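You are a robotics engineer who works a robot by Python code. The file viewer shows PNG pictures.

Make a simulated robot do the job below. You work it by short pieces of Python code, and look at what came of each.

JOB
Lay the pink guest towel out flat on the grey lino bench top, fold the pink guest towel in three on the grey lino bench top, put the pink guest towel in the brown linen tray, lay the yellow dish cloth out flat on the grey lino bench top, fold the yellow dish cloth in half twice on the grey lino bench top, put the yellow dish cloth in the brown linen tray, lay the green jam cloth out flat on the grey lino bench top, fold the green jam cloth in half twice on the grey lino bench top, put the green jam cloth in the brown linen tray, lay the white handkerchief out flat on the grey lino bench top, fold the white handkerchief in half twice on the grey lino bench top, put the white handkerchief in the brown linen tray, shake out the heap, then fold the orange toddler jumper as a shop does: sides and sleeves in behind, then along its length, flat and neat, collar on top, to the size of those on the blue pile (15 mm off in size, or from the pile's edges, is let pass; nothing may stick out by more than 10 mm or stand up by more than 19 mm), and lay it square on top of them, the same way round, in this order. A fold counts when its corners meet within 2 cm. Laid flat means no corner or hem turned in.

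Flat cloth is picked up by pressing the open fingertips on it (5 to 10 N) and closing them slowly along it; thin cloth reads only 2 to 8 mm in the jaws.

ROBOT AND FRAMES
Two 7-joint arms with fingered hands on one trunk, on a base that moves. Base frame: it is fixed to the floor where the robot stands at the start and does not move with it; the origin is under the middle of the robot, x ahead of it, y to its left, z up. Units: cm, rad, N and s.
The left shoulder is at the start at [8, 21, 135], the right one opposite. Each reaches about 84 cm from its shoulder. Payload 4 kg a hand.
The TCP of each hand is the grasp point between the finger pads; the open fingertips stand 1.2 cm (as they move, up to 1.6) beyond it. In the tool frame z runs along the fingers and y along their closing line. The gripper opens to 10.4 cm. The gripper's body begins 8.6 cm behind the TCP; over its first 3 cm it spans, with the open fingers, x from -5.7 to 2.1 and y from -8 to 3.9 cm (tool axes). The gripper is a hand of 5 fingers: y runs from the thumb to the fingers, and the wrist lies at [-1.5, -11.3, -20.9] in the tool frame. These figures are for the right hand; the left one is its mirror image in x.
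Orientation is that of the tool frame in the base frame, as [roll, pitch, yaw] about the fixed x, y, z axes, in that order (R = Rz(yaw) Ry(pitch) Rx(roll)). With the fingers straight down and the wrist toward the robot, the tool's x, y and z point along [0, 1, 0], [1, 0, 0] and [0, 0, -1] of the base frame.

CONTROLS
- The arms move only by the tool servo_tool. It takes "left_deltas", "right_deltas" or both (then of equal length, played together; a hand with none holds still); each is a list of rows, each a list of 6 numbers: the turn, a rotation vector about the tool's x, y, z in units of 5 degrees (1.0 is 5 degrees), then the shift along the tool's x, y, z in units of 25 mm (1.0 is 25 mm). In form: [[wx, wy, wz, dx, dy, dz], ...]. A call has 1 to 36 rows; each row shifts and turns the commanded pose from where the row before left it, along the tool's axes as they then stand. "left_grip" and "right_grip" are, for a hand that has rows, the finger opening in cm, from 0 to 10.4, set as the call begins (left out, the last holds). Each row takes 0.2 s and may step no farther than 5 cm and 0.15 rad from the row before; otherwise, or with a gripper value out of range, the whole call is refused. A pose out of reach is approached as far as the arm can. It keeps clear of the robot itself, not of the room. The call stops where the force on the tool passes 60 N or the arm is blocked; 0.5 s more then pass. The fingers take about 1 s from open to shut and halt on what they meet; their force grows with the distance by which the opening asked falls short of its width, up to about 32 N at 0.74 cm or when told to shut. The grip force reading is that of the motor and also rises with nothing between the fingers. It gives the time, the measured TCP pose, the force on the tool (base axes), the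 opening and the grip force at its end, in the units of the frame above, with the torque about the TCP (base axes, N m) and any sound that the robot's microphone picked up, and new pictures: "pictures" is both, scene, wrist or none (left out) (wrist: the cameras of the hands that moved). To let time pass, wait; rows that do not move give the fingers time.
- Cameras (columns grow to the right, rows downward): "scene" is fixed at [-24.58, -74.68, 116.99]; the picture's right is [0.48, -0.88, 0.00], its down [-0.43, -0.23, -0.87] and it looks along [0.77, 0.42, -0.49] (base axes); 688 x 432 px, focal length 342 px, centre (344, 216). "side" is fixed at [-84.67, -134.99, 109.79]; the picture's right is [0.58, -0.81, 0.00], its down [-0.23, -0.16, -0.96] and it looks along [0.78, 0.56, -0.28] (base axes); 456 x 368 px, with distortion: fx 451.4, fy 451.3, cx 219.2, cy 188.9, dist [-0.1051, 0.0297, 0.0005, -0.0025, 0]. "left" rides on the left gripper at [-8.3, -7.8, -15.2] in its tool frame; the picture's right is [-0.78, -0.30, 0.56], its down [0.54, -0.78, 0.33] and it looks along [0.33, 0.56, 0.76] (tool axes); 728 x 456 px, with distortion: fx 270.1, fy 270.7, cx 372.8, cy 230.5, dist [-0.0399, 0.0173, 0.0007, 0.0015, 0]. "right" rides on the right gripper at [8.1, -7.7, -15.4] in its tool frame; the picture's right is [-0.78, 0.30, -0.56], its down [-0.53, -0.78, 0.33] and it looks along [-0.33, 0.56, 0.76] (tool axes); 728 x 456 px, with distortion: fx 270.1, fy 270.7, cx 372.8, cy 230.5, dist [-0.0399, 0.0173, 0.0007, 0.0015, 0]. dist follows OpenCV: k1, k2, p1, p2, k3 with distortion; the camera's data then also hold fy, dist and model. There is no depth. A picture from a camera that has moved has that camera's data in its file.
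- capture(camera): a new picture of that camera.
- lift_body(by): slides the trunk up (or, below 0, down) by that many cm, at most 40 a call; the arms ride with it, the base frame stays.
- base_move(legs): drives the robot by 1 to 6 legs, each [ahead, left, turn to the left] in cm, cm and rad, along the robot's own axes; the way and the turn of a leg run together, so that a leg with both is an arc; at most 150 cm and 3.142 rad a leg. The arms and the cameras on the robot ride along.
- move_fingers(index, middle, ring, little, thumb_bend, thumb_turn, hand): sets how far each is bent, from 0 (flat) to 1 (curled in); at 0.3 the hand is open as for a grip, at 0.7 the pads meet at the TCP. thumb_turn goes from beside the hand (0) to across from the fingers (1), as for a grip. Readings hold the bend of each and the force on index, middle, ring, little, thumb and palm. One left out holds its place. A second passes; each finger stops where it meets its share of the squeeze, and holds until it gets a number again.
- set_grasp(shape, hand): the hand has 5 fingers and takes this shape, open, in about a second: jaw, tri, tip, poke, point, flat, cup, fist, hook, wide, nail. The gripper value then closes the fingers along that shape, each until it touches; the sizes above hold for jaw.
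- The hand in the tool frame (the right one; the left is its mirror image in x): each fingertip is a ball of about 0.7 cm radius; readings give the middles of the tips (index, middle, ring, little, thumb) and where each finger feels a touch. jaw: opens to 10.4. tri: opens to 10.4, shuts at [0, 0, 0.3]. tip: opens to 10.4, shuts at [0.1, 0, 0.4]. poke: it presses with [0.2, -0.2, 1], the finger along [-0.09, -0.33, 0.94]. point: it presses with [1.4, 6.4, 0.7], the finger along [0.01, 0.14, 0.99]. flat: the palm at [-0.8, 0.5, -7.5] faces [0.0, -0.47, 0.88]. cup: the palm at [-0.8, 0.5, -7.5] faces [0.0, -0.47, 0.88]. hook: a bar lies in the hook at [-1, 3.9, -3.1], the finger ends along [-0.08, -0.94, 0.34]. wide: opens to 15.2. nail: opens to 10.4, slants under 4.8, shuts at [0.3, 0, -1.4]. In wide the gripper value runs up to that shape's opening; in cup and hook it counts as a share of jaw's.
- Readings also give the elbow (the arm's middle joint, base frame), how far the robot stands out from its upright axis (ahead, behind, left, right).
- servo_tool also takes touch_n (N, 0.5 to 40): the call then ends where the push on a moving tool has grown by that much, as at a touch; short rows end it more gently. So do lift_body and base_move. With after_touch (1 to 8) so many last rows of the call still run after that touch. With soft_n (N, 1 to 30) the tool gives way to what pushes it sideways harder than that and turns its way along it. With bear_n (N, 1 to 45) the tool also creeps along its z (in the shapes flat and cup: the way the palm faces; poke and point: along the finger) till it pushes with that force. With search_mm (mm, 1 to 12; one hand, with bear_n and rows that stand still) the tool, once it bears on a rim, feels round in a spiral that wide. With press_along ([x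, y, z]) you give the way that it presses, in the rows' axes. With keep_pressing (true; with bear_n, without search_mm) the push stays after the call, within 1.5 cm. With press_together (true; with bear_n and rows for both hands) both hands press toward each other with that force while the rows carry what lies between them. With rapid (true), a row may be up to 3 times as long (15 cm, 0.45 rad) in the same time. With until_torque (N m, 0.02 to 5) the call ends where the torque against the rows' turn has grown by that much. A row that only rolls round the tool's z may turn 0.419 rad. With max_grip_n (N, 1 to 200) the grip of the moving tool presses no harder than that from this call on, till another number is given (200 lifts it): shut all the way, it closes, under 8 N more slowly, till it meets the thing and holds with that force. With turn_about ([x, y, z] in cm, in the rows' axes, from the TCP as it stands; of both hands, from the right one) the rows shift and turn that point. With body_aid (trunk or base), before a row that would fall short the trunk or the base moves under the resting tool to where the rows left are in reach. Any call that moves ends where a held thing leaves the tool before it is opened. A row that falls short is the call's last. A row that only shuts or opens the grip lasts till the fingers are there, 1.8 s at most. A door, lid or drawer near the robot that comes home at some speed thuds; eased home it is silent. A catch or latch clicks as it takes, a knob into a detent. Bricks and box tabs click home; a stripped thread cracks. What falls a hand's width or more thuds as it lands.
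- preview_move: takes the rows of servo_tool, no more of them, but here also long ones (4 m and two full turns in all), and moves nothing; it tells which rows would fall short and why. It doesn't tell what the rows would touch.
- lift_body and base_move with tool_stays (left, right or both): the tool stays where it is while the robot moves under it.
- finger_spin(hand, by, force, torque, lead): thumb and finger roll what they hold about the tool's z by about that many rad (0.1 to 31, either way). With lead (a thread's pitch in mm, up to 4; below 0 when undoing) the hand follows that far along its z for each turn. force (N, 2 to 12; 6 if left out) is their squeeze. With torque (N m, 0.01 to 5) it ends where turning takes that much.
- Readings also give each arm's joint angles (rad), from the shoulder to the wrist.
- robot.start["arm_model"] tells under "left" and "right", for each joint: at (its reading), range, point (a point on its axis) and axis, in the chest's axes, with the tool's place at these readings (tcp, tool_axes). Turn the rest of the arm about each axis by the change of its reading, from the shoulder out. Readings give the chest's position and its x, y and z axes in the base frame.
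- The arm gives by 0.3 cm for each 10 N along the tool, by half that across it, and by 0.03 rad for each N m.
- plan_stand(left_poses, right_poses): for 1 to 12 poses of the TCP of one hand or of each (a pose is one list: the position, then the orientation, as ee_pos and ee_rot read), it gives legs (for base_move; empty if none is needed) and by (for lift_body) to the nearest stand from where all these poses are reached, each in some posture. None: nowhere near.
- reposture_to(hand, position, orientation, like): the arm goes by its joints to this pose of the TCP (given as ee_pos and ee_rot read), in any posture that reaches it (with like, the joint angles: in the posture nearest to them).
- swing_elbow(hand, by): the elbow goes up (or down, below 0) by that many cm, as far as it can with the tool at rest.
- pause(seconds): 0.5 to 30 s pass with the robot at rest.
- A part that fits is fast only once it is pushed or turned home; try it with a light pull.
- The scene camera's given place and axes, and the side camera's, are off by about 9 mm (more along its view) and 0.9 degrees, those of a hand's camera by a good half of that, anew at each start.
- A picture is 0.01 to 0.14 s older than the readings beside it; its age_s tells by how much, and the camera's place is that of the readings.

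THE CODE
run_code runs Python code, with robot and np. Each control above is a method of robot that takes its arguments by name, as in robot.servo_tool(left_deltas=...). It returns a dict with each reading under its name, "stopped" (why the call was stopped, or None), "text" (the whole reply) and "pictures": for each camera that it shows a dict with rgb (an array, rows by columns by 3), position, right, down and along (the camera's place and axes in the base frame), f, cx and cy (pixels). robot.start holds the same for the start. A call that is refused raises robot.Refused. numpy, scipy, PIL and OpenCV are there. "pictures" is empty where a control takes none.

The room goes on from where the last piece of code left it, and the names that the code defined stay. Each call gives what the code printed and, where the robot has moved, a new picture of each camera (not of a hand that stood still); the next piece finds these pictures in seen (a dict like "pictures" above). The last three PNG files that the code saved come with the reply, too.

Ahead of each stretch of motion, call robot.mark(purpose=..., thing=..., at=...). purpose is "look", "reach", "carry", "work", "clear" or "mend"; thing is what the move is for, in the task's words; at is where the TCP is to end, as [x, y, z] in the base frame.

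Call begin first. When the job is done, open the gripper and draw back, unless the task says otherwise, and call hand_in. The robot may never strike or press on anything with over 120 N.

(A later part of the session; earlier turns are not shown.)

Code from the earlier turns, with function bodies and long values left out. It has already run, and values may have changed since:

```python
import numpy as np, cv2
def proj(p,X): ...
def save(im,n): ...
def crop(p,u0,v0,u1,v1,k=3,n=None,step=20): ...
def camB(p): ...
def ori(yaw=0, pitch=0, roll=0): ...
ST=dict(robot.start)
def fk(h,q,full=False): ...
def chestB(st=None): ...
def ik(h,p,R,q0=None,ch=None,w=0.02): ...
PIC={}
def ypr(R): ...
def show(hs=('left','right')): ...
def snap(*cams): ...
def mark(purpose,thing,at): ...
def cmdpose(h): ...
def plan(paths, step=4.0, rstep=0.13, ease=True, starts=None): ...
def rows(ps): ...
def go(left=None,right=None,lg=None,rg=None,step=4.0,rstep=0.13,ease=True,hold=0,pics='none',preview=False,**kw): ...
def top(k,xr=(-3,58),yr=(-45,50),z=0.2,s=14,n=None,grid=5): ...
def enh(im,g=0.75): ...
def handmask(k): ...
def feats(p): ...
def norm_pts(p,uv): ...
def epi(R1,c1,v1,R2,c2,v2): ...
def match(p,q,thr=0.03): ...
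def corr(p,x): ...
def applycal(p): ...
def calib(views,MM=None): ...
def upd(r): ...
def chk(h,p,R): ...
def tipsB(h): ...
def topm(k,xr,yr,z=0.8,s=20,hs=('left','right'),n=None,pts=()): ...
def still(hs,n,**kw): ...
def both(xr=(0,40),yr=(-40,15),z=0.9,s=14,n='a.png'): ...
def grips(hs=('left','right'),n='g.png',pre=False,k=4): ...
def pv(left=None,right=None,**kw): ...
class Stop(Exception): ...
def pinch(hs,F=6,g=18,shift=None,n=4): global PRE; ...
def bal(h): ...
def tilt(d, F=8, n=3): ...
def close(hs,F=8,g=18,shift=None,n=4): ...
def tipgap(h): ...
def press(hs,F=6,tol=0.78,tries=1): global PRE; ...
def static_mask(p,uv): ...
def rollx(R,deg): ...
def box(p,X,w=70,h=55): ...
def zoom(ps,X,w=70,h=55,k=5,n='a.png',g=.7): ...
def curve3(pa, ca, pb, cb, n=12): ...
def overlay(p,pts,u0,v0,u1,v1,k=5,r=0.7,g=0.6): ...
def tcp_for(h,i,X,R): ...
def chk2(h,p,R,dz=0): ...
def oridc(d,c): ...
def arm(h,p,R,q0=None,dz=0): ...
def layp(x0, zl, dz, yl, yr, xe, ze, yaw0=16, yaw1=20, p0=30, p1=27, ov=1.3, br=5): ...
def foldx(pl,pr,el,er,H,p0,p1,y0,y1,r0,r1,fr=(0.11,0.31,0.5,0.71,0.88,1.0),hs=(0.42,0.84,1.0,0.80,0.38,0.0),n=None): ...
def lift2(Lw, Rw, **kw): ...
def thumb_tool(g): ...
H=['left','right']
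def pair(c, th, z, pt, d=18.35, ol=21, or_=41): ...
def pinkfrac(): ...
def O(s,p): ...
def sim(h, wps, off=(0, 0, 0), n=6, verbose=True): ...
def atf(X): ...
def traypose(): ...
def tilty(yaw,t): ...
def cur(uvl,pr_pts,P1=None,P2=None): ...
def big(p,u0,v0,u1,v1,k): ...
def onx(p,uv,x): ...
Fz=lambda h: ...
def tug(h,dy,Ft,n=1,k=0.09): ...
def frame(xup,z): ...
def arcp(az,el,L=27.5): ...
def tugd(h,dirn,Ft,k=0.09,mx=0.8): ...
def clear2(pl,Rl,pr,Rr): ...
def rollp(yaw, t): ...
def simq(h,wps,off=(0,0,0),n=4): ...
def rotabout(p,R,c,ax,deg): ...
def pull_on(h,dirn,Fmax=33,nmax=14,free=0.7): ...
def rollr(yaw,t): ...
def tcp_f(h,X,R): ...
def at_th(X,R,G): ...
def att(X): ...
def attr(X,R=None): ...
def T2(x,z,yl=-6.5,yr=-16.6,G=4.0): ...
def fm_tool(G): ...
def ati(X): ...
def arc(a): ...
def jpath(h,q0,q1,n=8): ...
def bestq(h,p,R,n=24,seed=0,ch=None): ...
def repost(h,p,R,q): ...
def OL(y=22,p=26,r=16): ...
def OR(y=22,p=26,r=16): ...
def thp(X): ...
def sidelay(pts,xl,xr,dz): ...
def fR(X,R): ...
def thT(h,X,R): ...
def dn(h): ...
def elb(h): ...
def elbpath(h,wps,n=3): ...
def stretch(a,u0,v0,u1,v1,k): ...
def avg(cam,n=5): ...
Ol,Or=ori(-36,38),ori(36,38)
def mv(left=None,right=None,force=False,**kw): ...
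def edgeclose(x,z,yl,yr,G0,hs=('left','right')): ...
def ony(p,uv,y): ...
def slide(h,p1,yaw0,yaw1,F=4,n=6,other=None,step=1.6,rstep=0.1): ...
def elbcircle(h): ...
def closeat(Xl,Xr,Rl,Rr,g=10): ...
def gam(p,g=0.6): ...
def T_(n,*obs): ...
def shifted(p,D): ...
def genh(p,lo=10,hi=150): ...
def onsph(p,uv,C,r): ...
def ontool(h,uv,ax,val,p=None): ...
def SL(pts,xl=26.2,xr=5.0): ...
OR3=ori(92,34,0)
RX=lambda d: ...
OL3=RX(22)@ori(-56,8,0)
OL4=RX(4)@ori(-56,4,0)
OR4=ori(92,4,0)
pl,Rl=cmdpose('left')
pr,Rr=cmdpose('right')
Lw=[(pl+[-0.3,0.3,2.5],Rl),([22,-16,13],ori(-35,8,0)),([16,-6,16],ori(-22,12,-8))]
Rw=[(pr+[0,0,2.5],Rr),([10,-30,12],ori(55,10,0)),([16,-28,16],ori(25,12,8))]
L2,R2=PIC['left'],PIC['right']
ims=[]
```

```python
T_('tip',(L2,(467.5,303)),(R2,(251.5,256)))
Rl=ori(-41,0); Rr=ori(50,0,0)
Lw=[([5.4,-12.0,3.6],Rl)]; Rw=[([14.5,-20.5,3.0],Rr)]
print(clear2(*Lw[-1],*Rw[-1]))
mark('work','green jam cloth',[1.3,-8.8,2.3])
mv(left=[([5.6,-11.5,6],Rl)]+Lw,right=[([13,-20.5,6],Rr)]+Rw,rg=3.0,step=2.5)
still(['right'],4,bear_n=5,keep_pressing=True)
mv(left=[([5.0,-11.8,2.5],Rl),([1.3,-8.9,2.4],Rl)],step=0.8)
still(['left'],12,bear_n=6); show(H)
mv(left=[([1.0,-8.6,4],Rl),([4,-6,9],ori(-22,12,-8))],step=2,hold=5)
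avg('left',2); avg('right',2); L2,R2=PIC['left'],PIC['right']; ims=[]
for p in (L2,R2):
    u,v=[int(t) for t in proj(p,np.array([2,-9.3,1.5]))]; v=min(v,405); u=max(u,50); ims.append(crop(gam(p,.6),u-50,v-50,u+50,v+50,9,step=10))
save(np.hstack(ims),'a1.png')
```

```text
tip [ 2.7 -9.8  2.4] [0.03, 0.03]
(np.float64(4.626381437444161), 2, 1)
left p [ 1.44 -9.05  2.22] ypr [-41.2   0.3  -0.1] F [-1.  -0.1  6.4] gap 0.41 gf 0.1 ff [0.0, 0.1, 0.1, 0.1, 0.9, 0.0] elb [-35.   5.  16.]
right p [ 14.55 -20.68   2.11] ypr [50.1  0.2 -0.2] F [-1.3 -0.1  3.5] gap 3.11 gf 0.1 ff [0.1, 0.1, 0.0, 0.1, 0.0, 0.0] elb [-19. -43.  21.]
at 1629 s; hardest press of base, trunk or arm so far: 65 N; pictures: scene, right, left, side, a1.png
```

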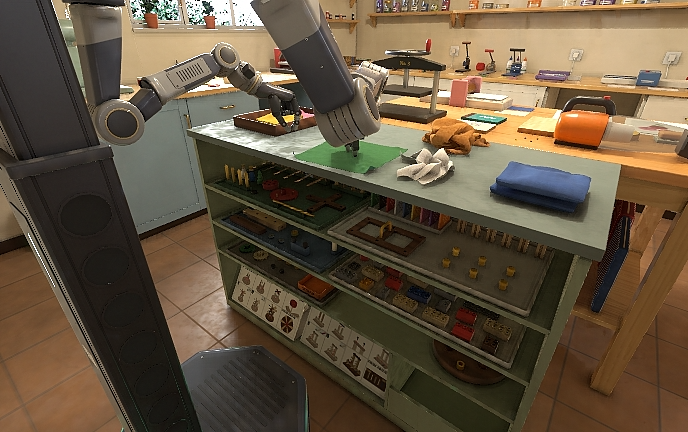

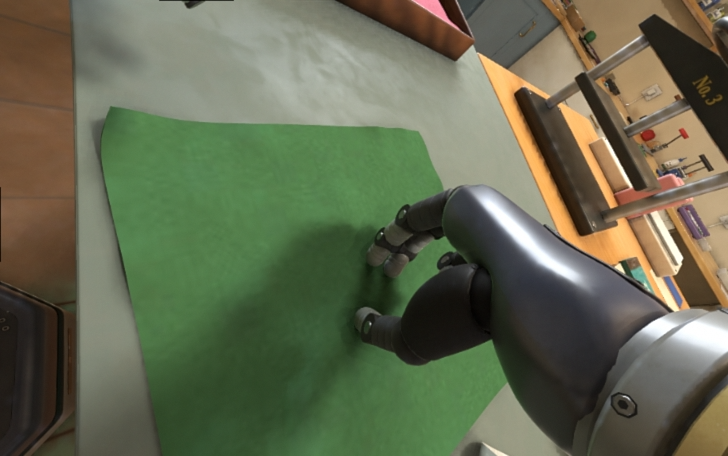

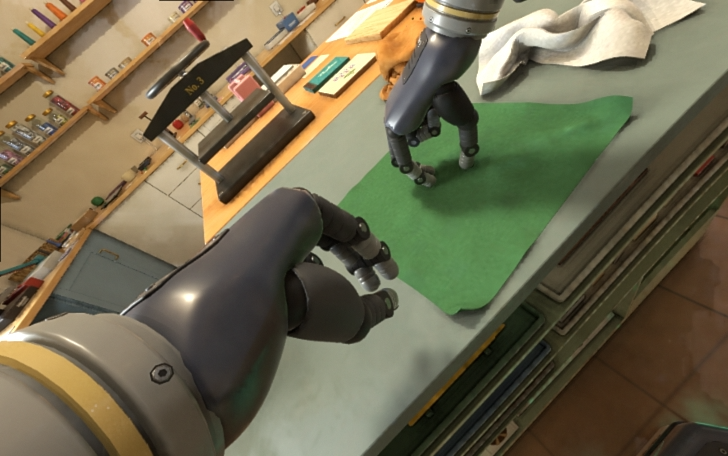

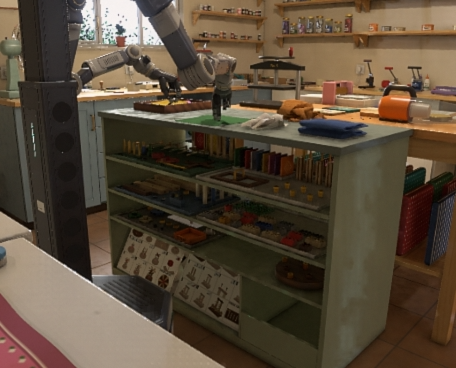

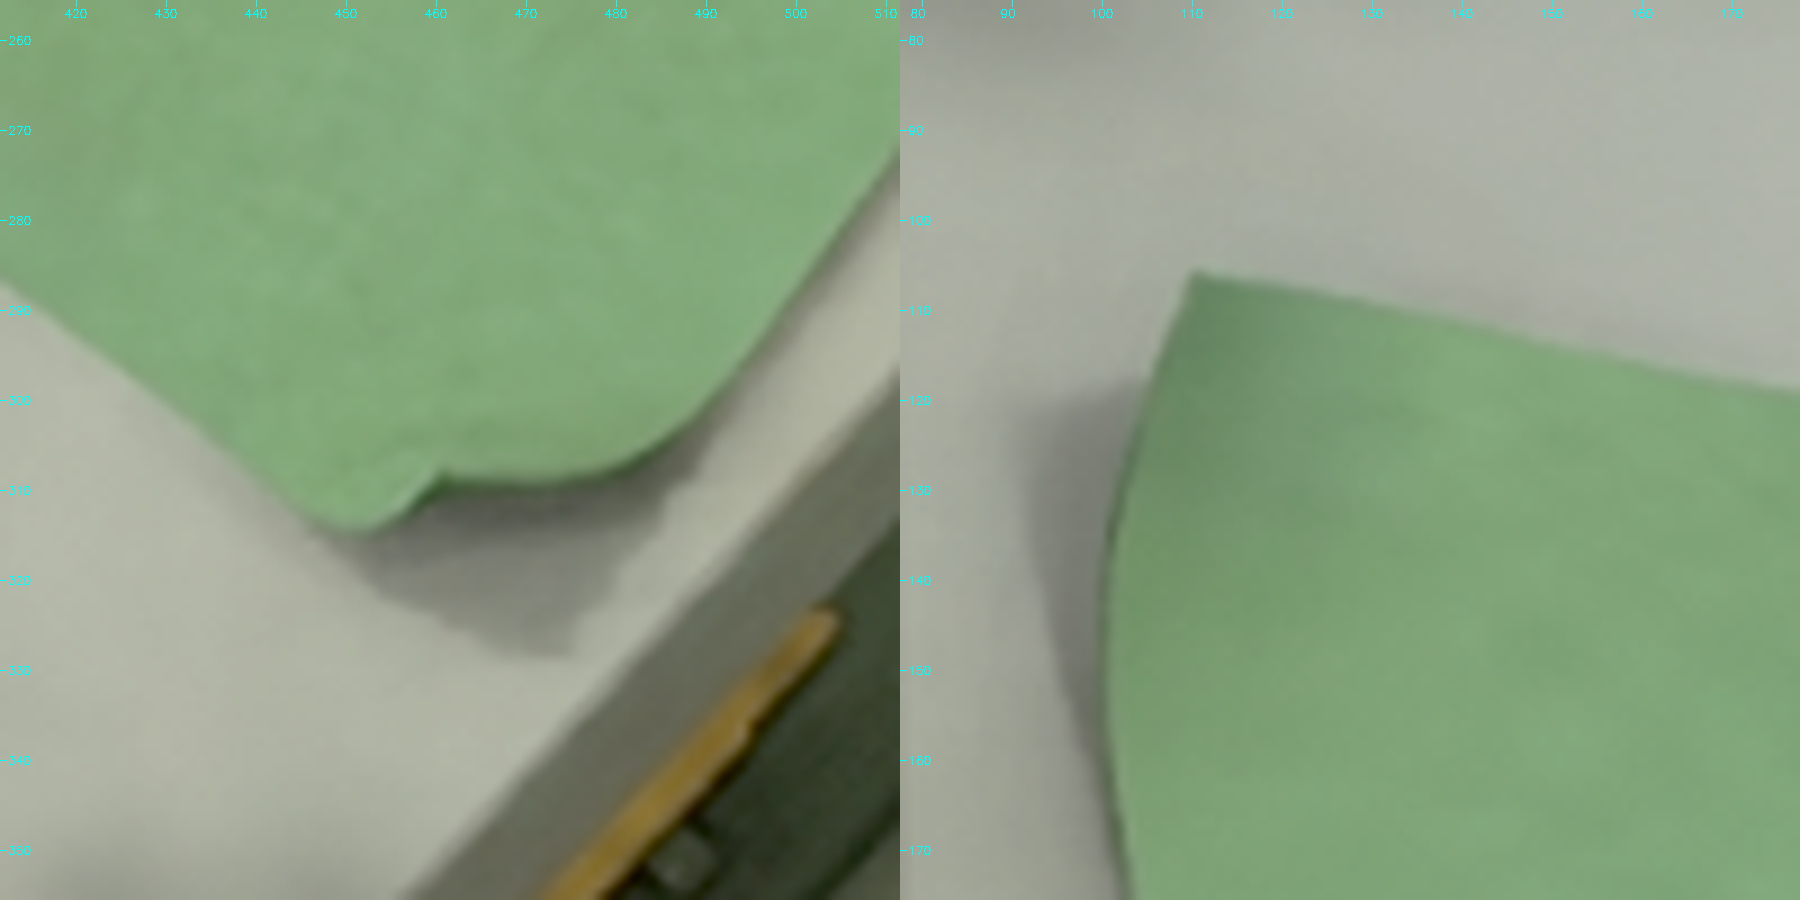

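```python
T_('tip',(L2,(460.5,308)),(R2,(110,106)))
mv(left=[([3.8,-10.6,5],Rl),([3.6,-10.7,3.0],Rl),([1.5,-9.0,2.4],Rl)],step=1.5)
still(['left'],4,bear_n=7,keep_pressing=True); upd(robot.pause(seconds=12)); show(H)
mv(left=[([1.2,-8.7,4],Rl),([4,-6,9],ori(-22,12,-8))],step=2,hold=5)
avg('left',2); avg('right',2); L2,R2=PIC['left'],PIC['right']; ims=[]
for p in (L2,R2):
    u,v=[int(t) for t in proj(p,np.array([2,-9.3,1.5]))]; v=min(v,405); u=max(u,50); ims.append(crop(gam(p,.6),u-50,v-50,u+50,v+50,9,step=10))
save(np.hstack(ims),'a1.png')
```

```text
tip [ 1.5 -9.1  2.7] [0.03, 0.03]
left p [ 1.68 -8.94  2.18] ypr [-41.    0.3   0.2] F [-0.4 -1.1  5.8] gap 0.08 gf 1.0 ff [0.0, 0.0, 0.0, 0.0, 2.1, 0.0] elb [-35.   5.  16.]
right p [ 14.55 -20.66   2.1 ] ypr [50.1 -0.   0. ] F [ 0.  -0.1  5.7] gap 3.11 gf 0.0 ff [0.1, 0.1, 0.0, 0.0, 0.0, 0.0] elb [-19. -43.  21.]
at 1647 s; hardest press of base, trunk or arm so far: 65 N; pictures: scene, side, a1.png
```

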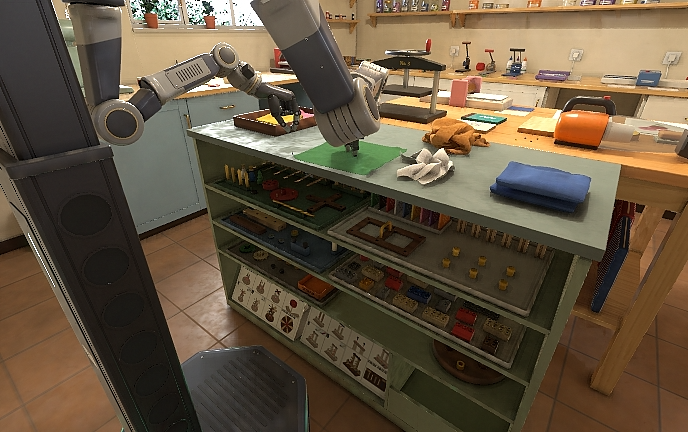

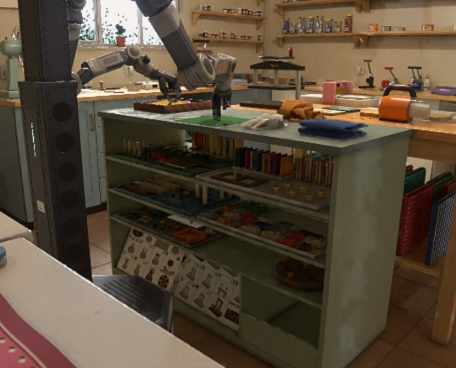

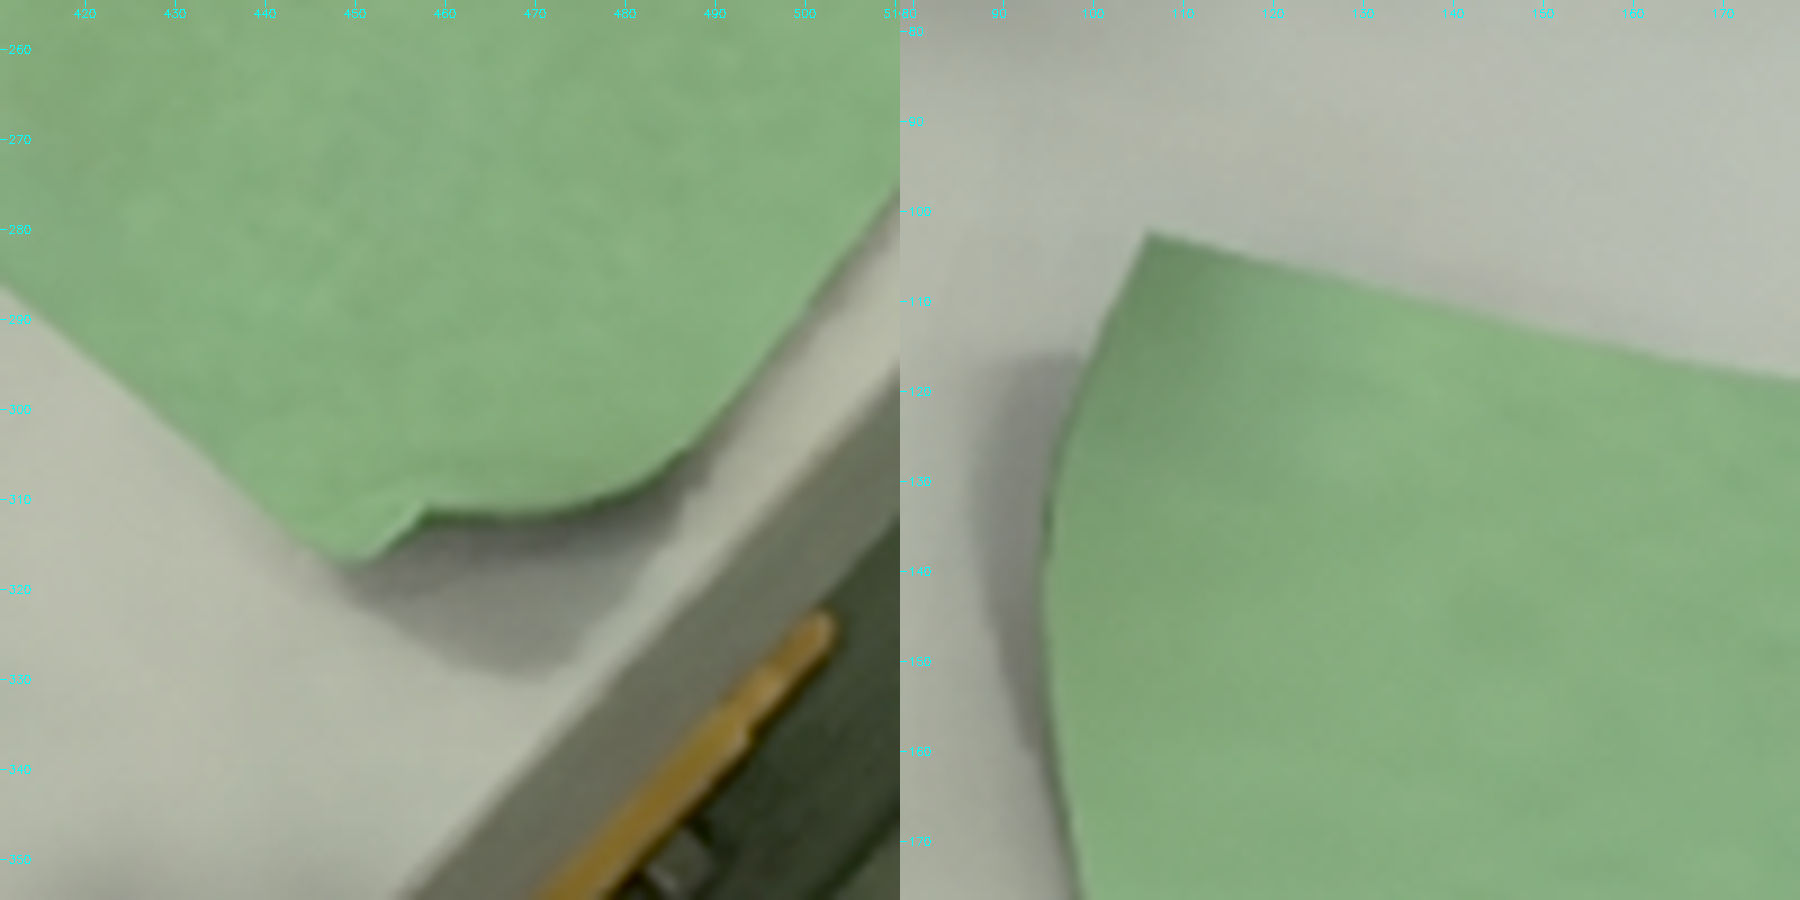

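```python
slide('right',[12.1,-20.6],50,50,n=2,step=0.9)
still(['right'],1,bear_n=4,keep_pressing=True)
R=ori(-35,22,0)
w=[thT('left',[1.0,-10.4,5],R),thT('left',[0.4,-10.0,2.6],R),thT('left',[-1.0,-9.0,1.7],R),thT('left',[-1.45,-8.8,0.2],R),thT('left',[-1.4,-8.9,-0.6],R)]
print([ (p+R@np.array(ST['left_fingertips'][1])).round(1) for p,R in w[-2:]])
snap('left','right'); both((-5,8),(-16,-3),z=0.8,s=40,n='b1.png')
```

```text
[array([ 0.5, -9.1,  0.7]), array([ 0.5, -9.2, -0.1])]
at 1649 s; hardest press of base, trunk or arm so far: 65 N; pictures: scene, right, side, b1.png
```

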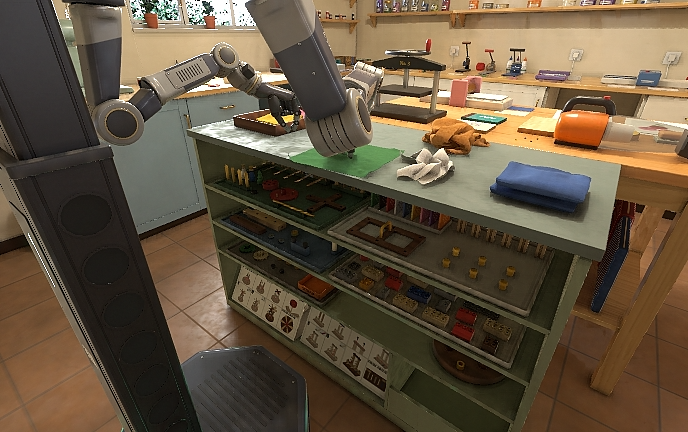

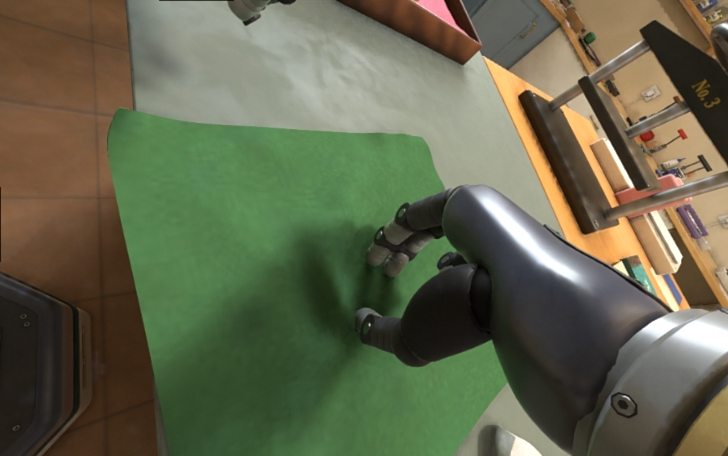

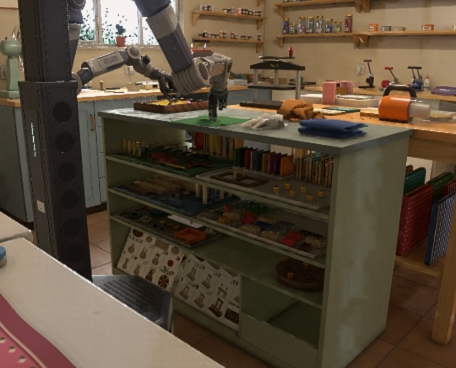

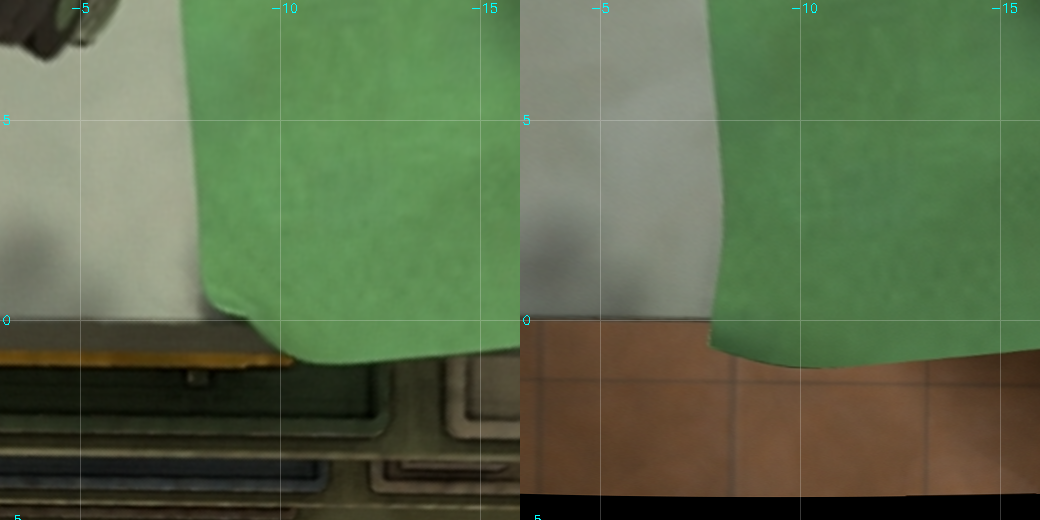

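```python
R=ori(-35,40,0); G=4.0
def th(X): return (np.array(X,float)-R@thumb_tool(G),R)
mv(left=[th([1.3,-10.6,5]),th([0.6,-10.2,2.45])],lg=G,step=2)
mv(left=[th([-0.6,-9.3,2.1]),th([-1.25,-8.8,1.0]),th([-1.3,-8.8,0.1])],step=0.6,hold=3); show(['left'])
mv(left=[th([-2.8,-8,0.5]),th([-2.5,-7,5]),([3,-6,9],ori(-22,14,-8))],step=2.5,hold=2)
avg('left',2); avg('right',2); L2,R2=PIC['left'],PIC['right']; ims=[]
for p in (L2,R2):
    u,v=[int(t) for t in proj(p,np.array([-0.5,-9.3,1.5]))]; v=min(v,405); u=max(u,50); ims.append(crop(gam(p,.6),u-50,v-50,u+50,v+50,9,step=10))
save(np.hstack(ims),'a1.png')
```

```text
left p [ 0.47 -9.78  1.95] ypr [-35.   40.    0.5] F [-0.7 -1.3  0.6] gap 4.03 gf 0.1 ff [0.1, 0.1, 0.0, 0.0, 0.0, 0.1] elb [-46.   3.  19.]
at 1656 s; hardest press of base, trunk or arm so far: 65 N; pictures: scene, left, side, a1.png
```

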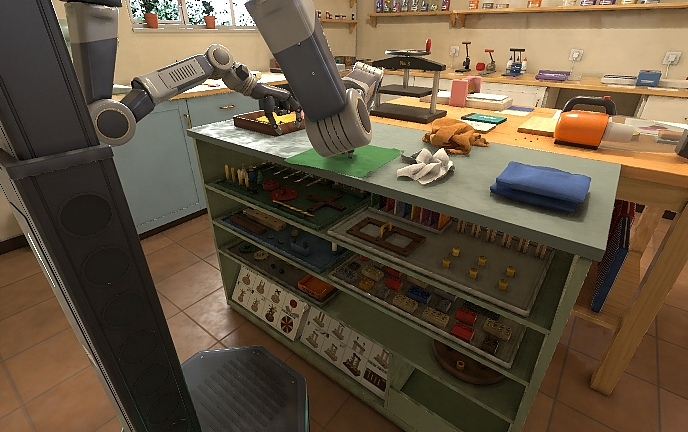

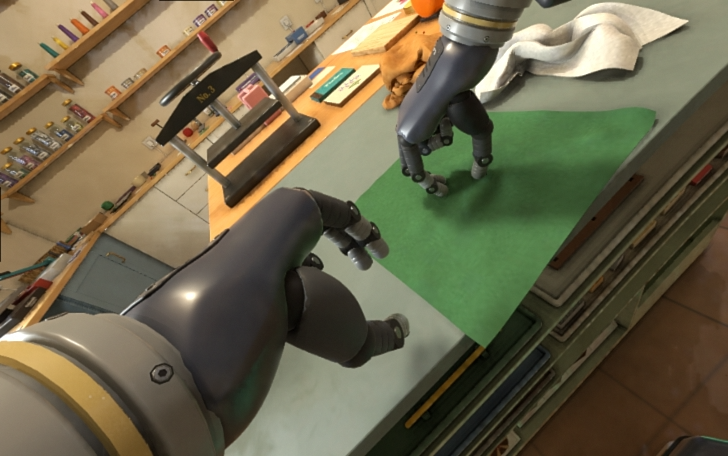

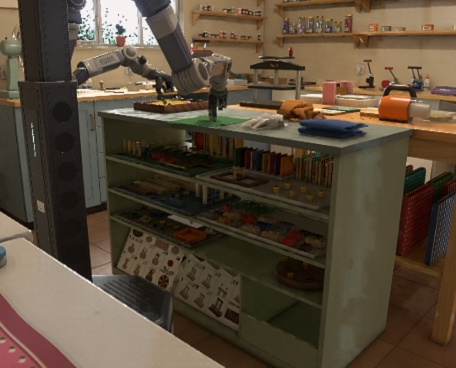

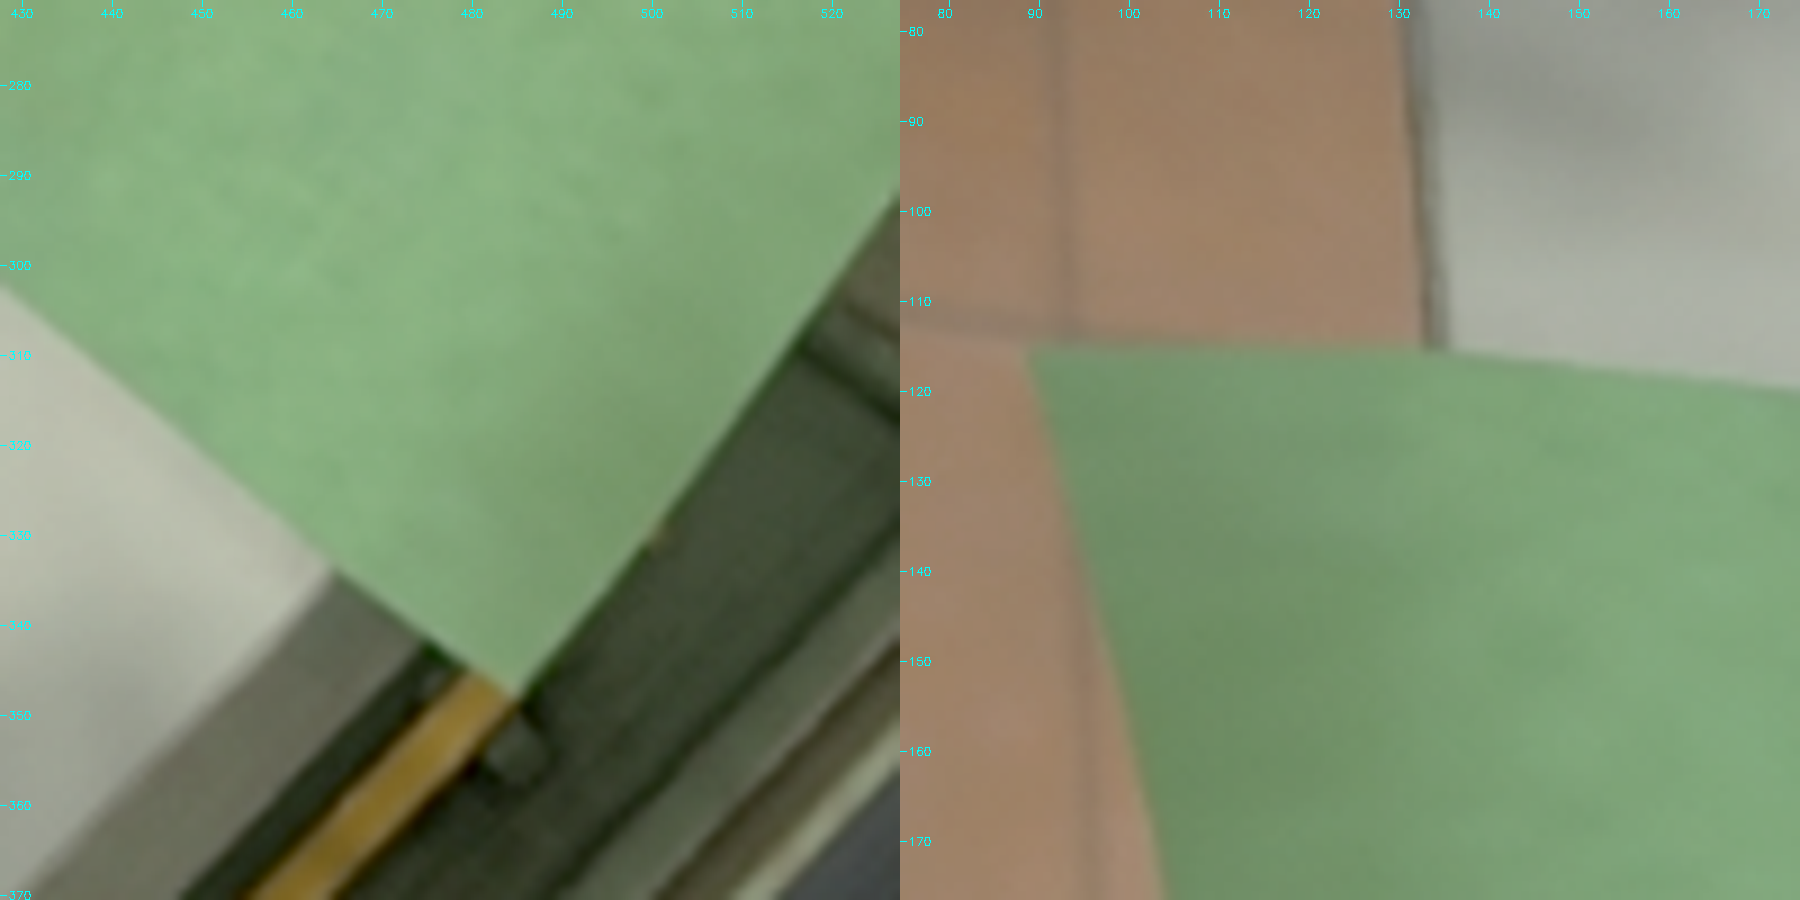

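```python
mark('work','green jam cloth',[14.4,-16.6,2.2])
slide('right',[14.6,-16.6],50,44.5,n=3,step=1.2)
mark('clear','green jam cloth',[6,-27,10])
pr,Rr=cmdpose('right')
mv(right=[(pr+[0,0,2.5],Rr),([6,-27,10],ori(22,14,8))],left=[([4,-5,9.5],ori(-22,14,-8)),([6,-5,10],ori(-22,14,-8))],step=3,hold=5)
avg('left',2); avg('right',2); both((-4,32),(-34,2),z=0.8,s=22,n='b1.png')
```

```text
at 1660 s; hardest press of base, trunk or arm so far: 65 N; pictures: scene, right, left, side, b1.png
```

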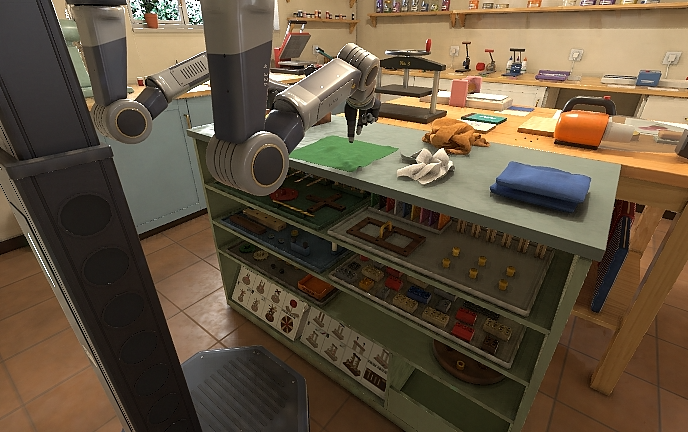

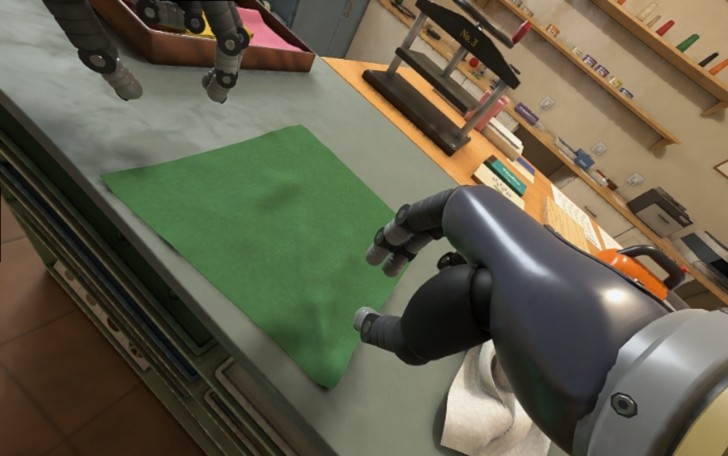

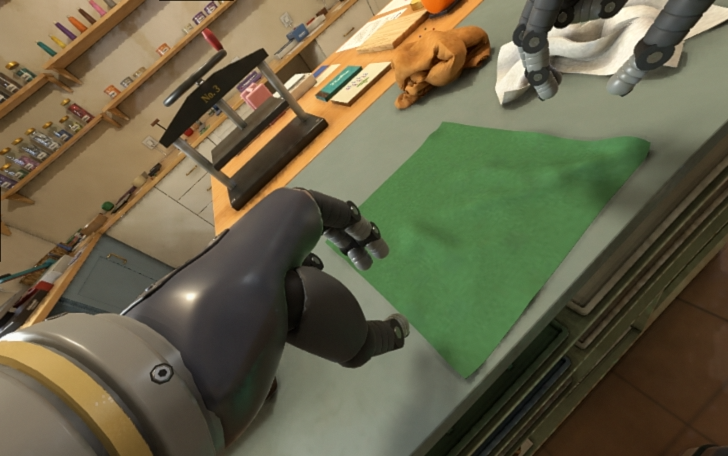

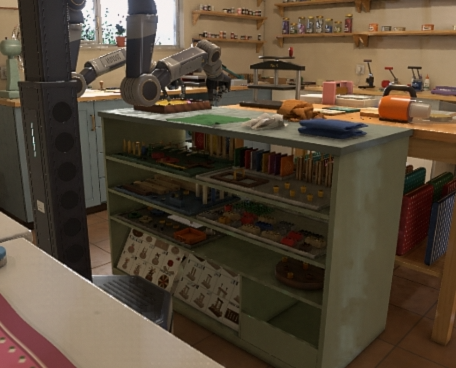

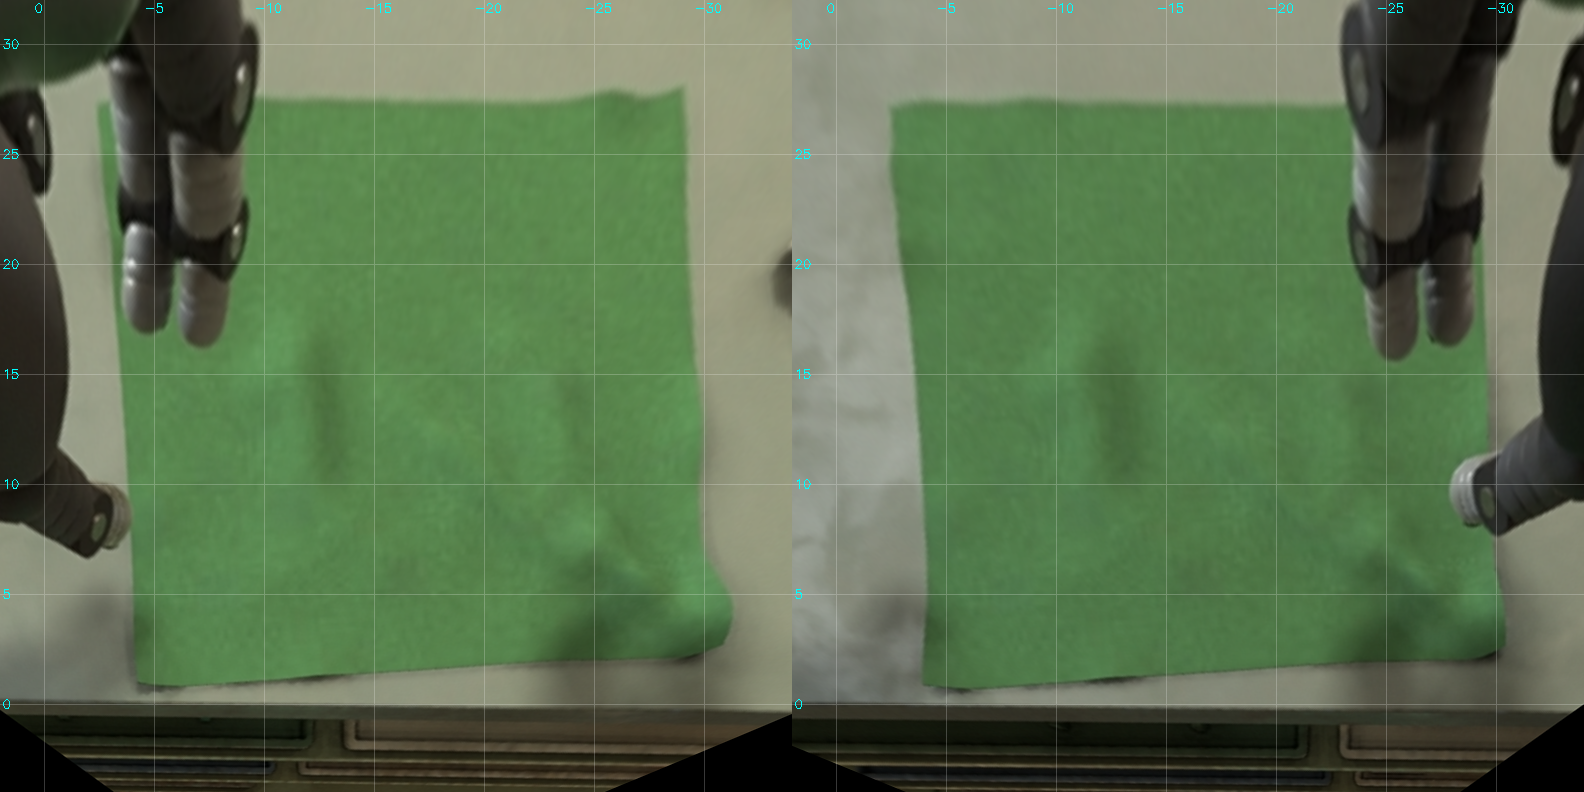

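```python
L2,R2=PIC['left'],PIC['right']; avg('scene',4)
save(np.hstack([crop(genh(L2,25,150),580,110,670,200,8,step=10),crop(genh(R2,25,150),280,310,370,400,8,step=10),crop(genh(PIC['scene'],20,170),325,150,365,180,12,step=10).repeat(2,0)]),'a1.png')
T_('F1',(L2,(649,146)),(R2,(333,388)))
```

```text
F1 [  2.6 -30.3   0.9] [0.07, 0.07]
at 1660 s; hardest press of base, trunk or arm so far: 65 N; pictures: a1.png
```

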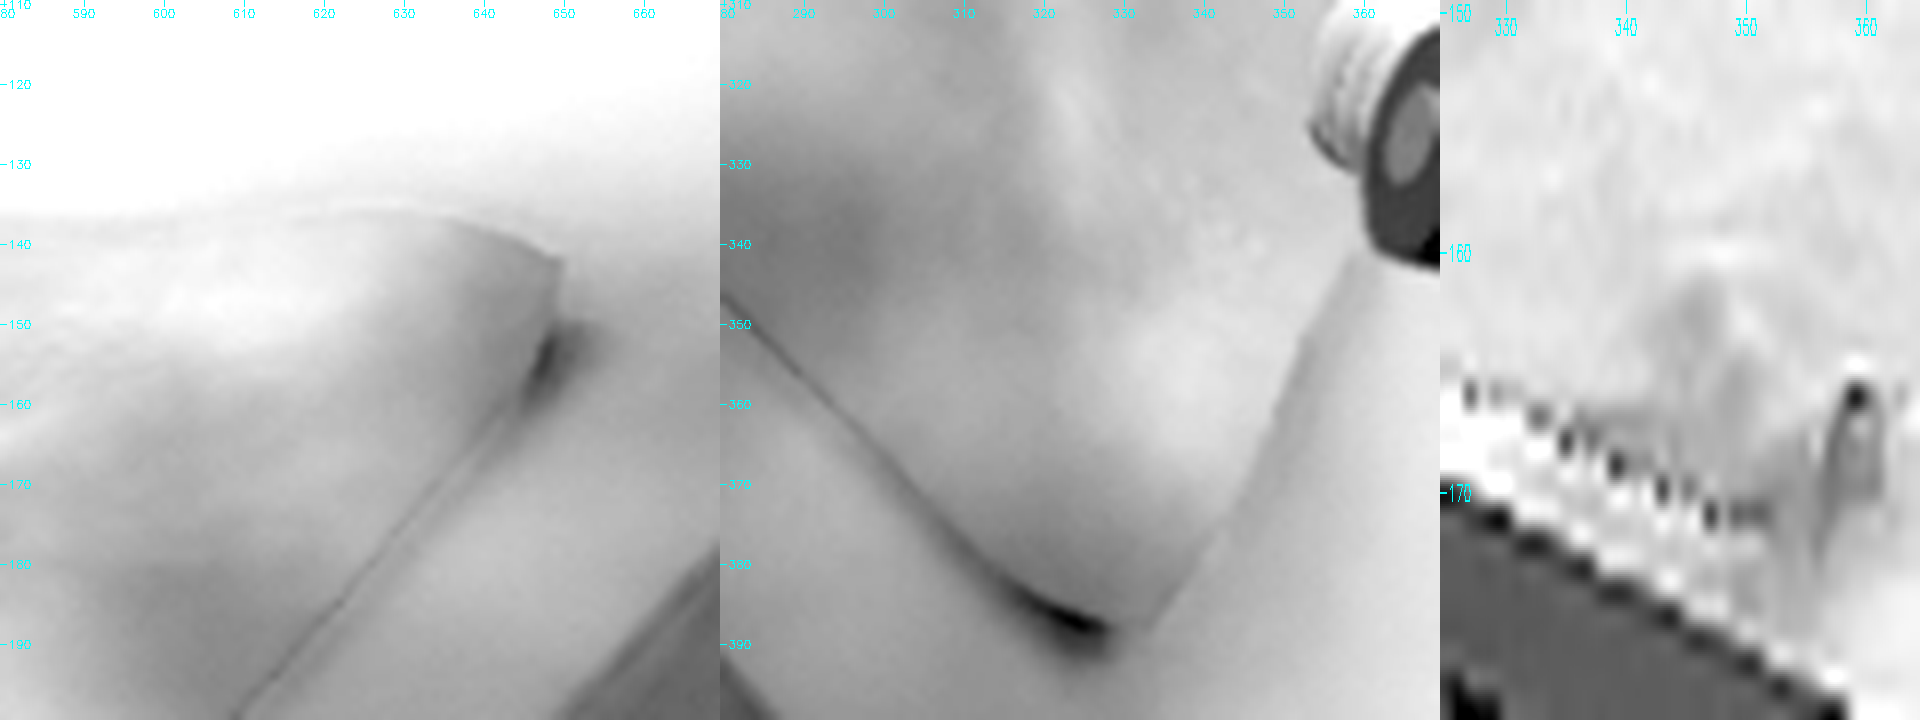

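```python
G=5.4
def TT(Xl,Xr,G=5.4): return (at_th(Xl,Ol,G),Ol),(at_th(Xr,Or,G),Or)
def tow(Xl,Xr,Dl,Dr,G=5.4,z=2.1,F=3):
    a0,b0=TT([*Xl,z+3],[*Xr,z+3],G); a,b=TT([*Xl,z+0.2],[*Xr,z+0.2],G)
    mv(left=[a0,a],right=[b0,b],lg=G,rg=G,step=2.5)
    still(H,3,bear_n=F,press_along=dn('left'))
    pl,pr=cmdpose('left')[0],cmdpose('right')[0]
    mv(left=[(pl+[*Dl,0],Ol)],right=[(pr+[*Dr,0],Or)],step=1.0,bear_n=F,press_along=dn('left'))
def under(yl,yr,G=5.4,zu=-1.5,xb=-5.0):
    pl,pr=cmdpose('left')[0],cmdpose('right')[0]
    S=[T2(xb+1.5,4.0,yl,yr,G),T2(xb-0.7,1.5,yl,yr,G),T2(xb+0.2,zu,yl,yr,G),T2(-1.3,zu,yl,yr,G)]
    mv(left=[(pl+[0,0,1.6],Ol)]+[s[0] for s in S],right=[(pr+[0,0,1.6],Or)]+[s[1] for s in S],step=2.0)
upd(robot.pause(seconds=0.8))
mark('work','green jam cloth',[4,-17,4])
tow([5.5,-6.8],[7.0,-26.8],[-3.4,0],[-4.6,0])
snap('left','right'); both((-6,30),(-34,2),z=0.8,s=22,n='b1.png'); show(H); print(ST['left_joint angles'])
```

```text
left p [ 4.01 -8.15  4.22] ypr [-35.8  38.5  -0.3] F [ 1.5 -1.   3.7] gap 5.36 gf 0.0 ff [0.1, 0.0, 0.0, 0.0, 3.0, 0.0] elb [-42.   3.  18.]
right p [  4.38 -25.37   4.24] ypr [35.8 38.2  0.1] F [1.1 0.2 4.8] gap 5.26 gf 0.1 ff [0.0, 0.0, 0.0, 0.1, 0.8, 0.1] elb [-42. -32.  18.]
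[0.169, -0.236, -0.075, 1.602, 1.401, -0.7, -1.585]
at 1666 s; hardest press of base, trunk or arm so far: 65 N; pictures: scene, right, left, side, b1.png
```

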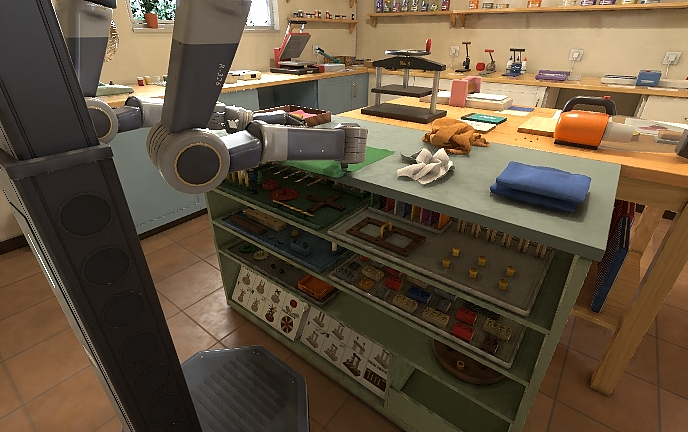

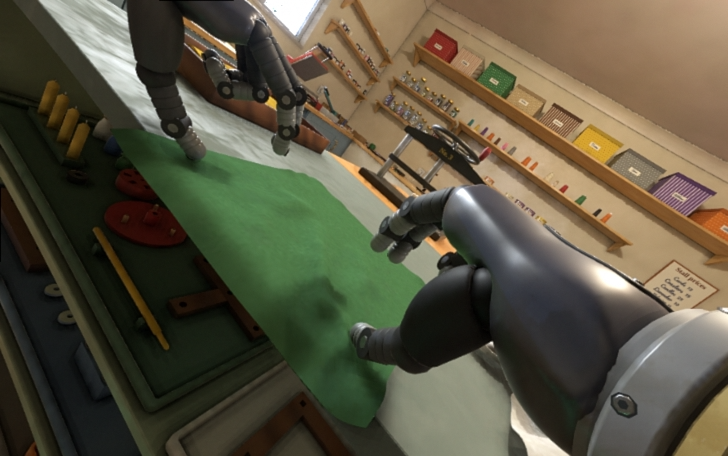

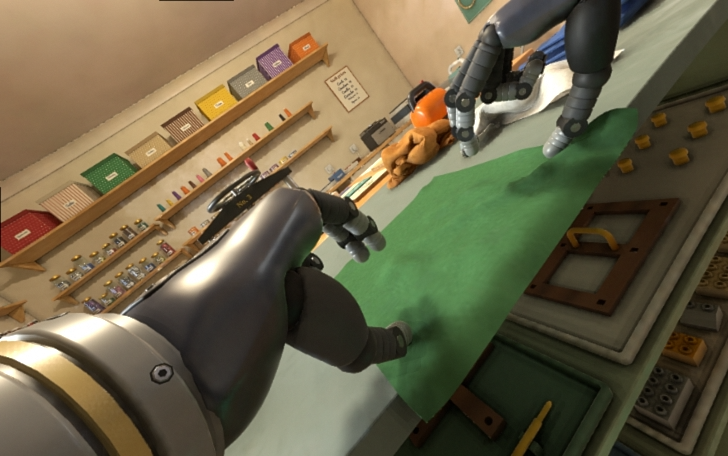

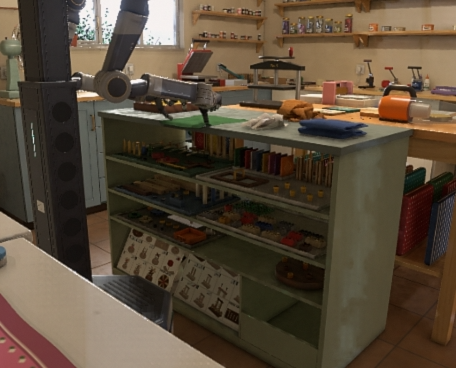

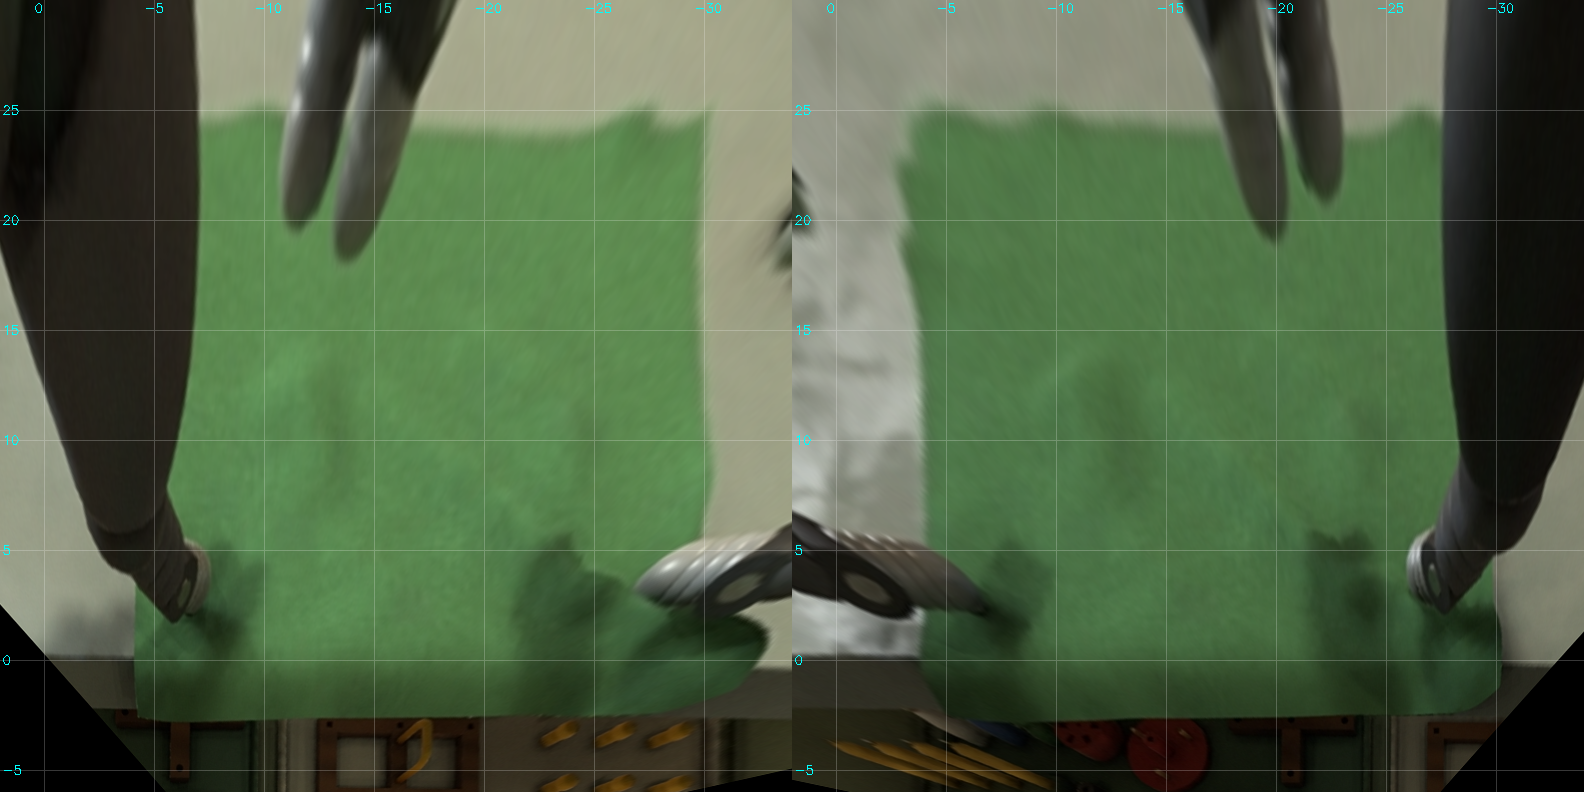

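```python
yl,yr=-5.9,-28.2
mark('reach','green jam cloth',[0.6,-17,1])
under(yl,yr,zu=-1.7); snap('left','right'); save(np.vstack([gam(PIC['left'],.6)['rgb'],gam(PIC['right'],.6)['rgb']]),'a1.png'); show(H)
```

```text
right elbow rel. chest [ -5. -11. -26.]
Traceback (most recent call last):
  File "code557", line 3, in <module>
    under(yl,yr,zu=-1.7); snap('left','right'); save(np.vstack([gam(PIC['left'],.6)['rgb'],gam(PIC['right'],.6)['rgb']]),'a1.png'); show(H)
    ~~~~~^^^^^^^^^^^^^^^
  File "code556", line 12, in under
    mv(left=[(pl+[0,0,1.6],Ol)]+[s[0] for s in S],right=[(pr+[0,0,1.6],Or)]+[s[1] for s in S],step=2.0)
    ~~^^^^^^^^^^^^^^^^^^^^^^^^^^^^^^^^^^^^^^^^^^^^^^^^^^^^^^^^^^^^^^^^^^^^^^^^^^^^^^^^^^^^^^^^^^^^^^^^^
  File "code452", line 5, in mv
    if d.min()<15.8: print(h,'elbow rel. chest',E[d.argmin()].round(0)); raise Stop('elbow near trunk')
                                                                         ^^^^^^^^^^^^^^^^^^^^^^^^^^^^^^
Stop: elbow near trunk
at 1666 s; hardest press of base, trunk or arm so far: 65 N; pictures: none, as the robot has not moved
```

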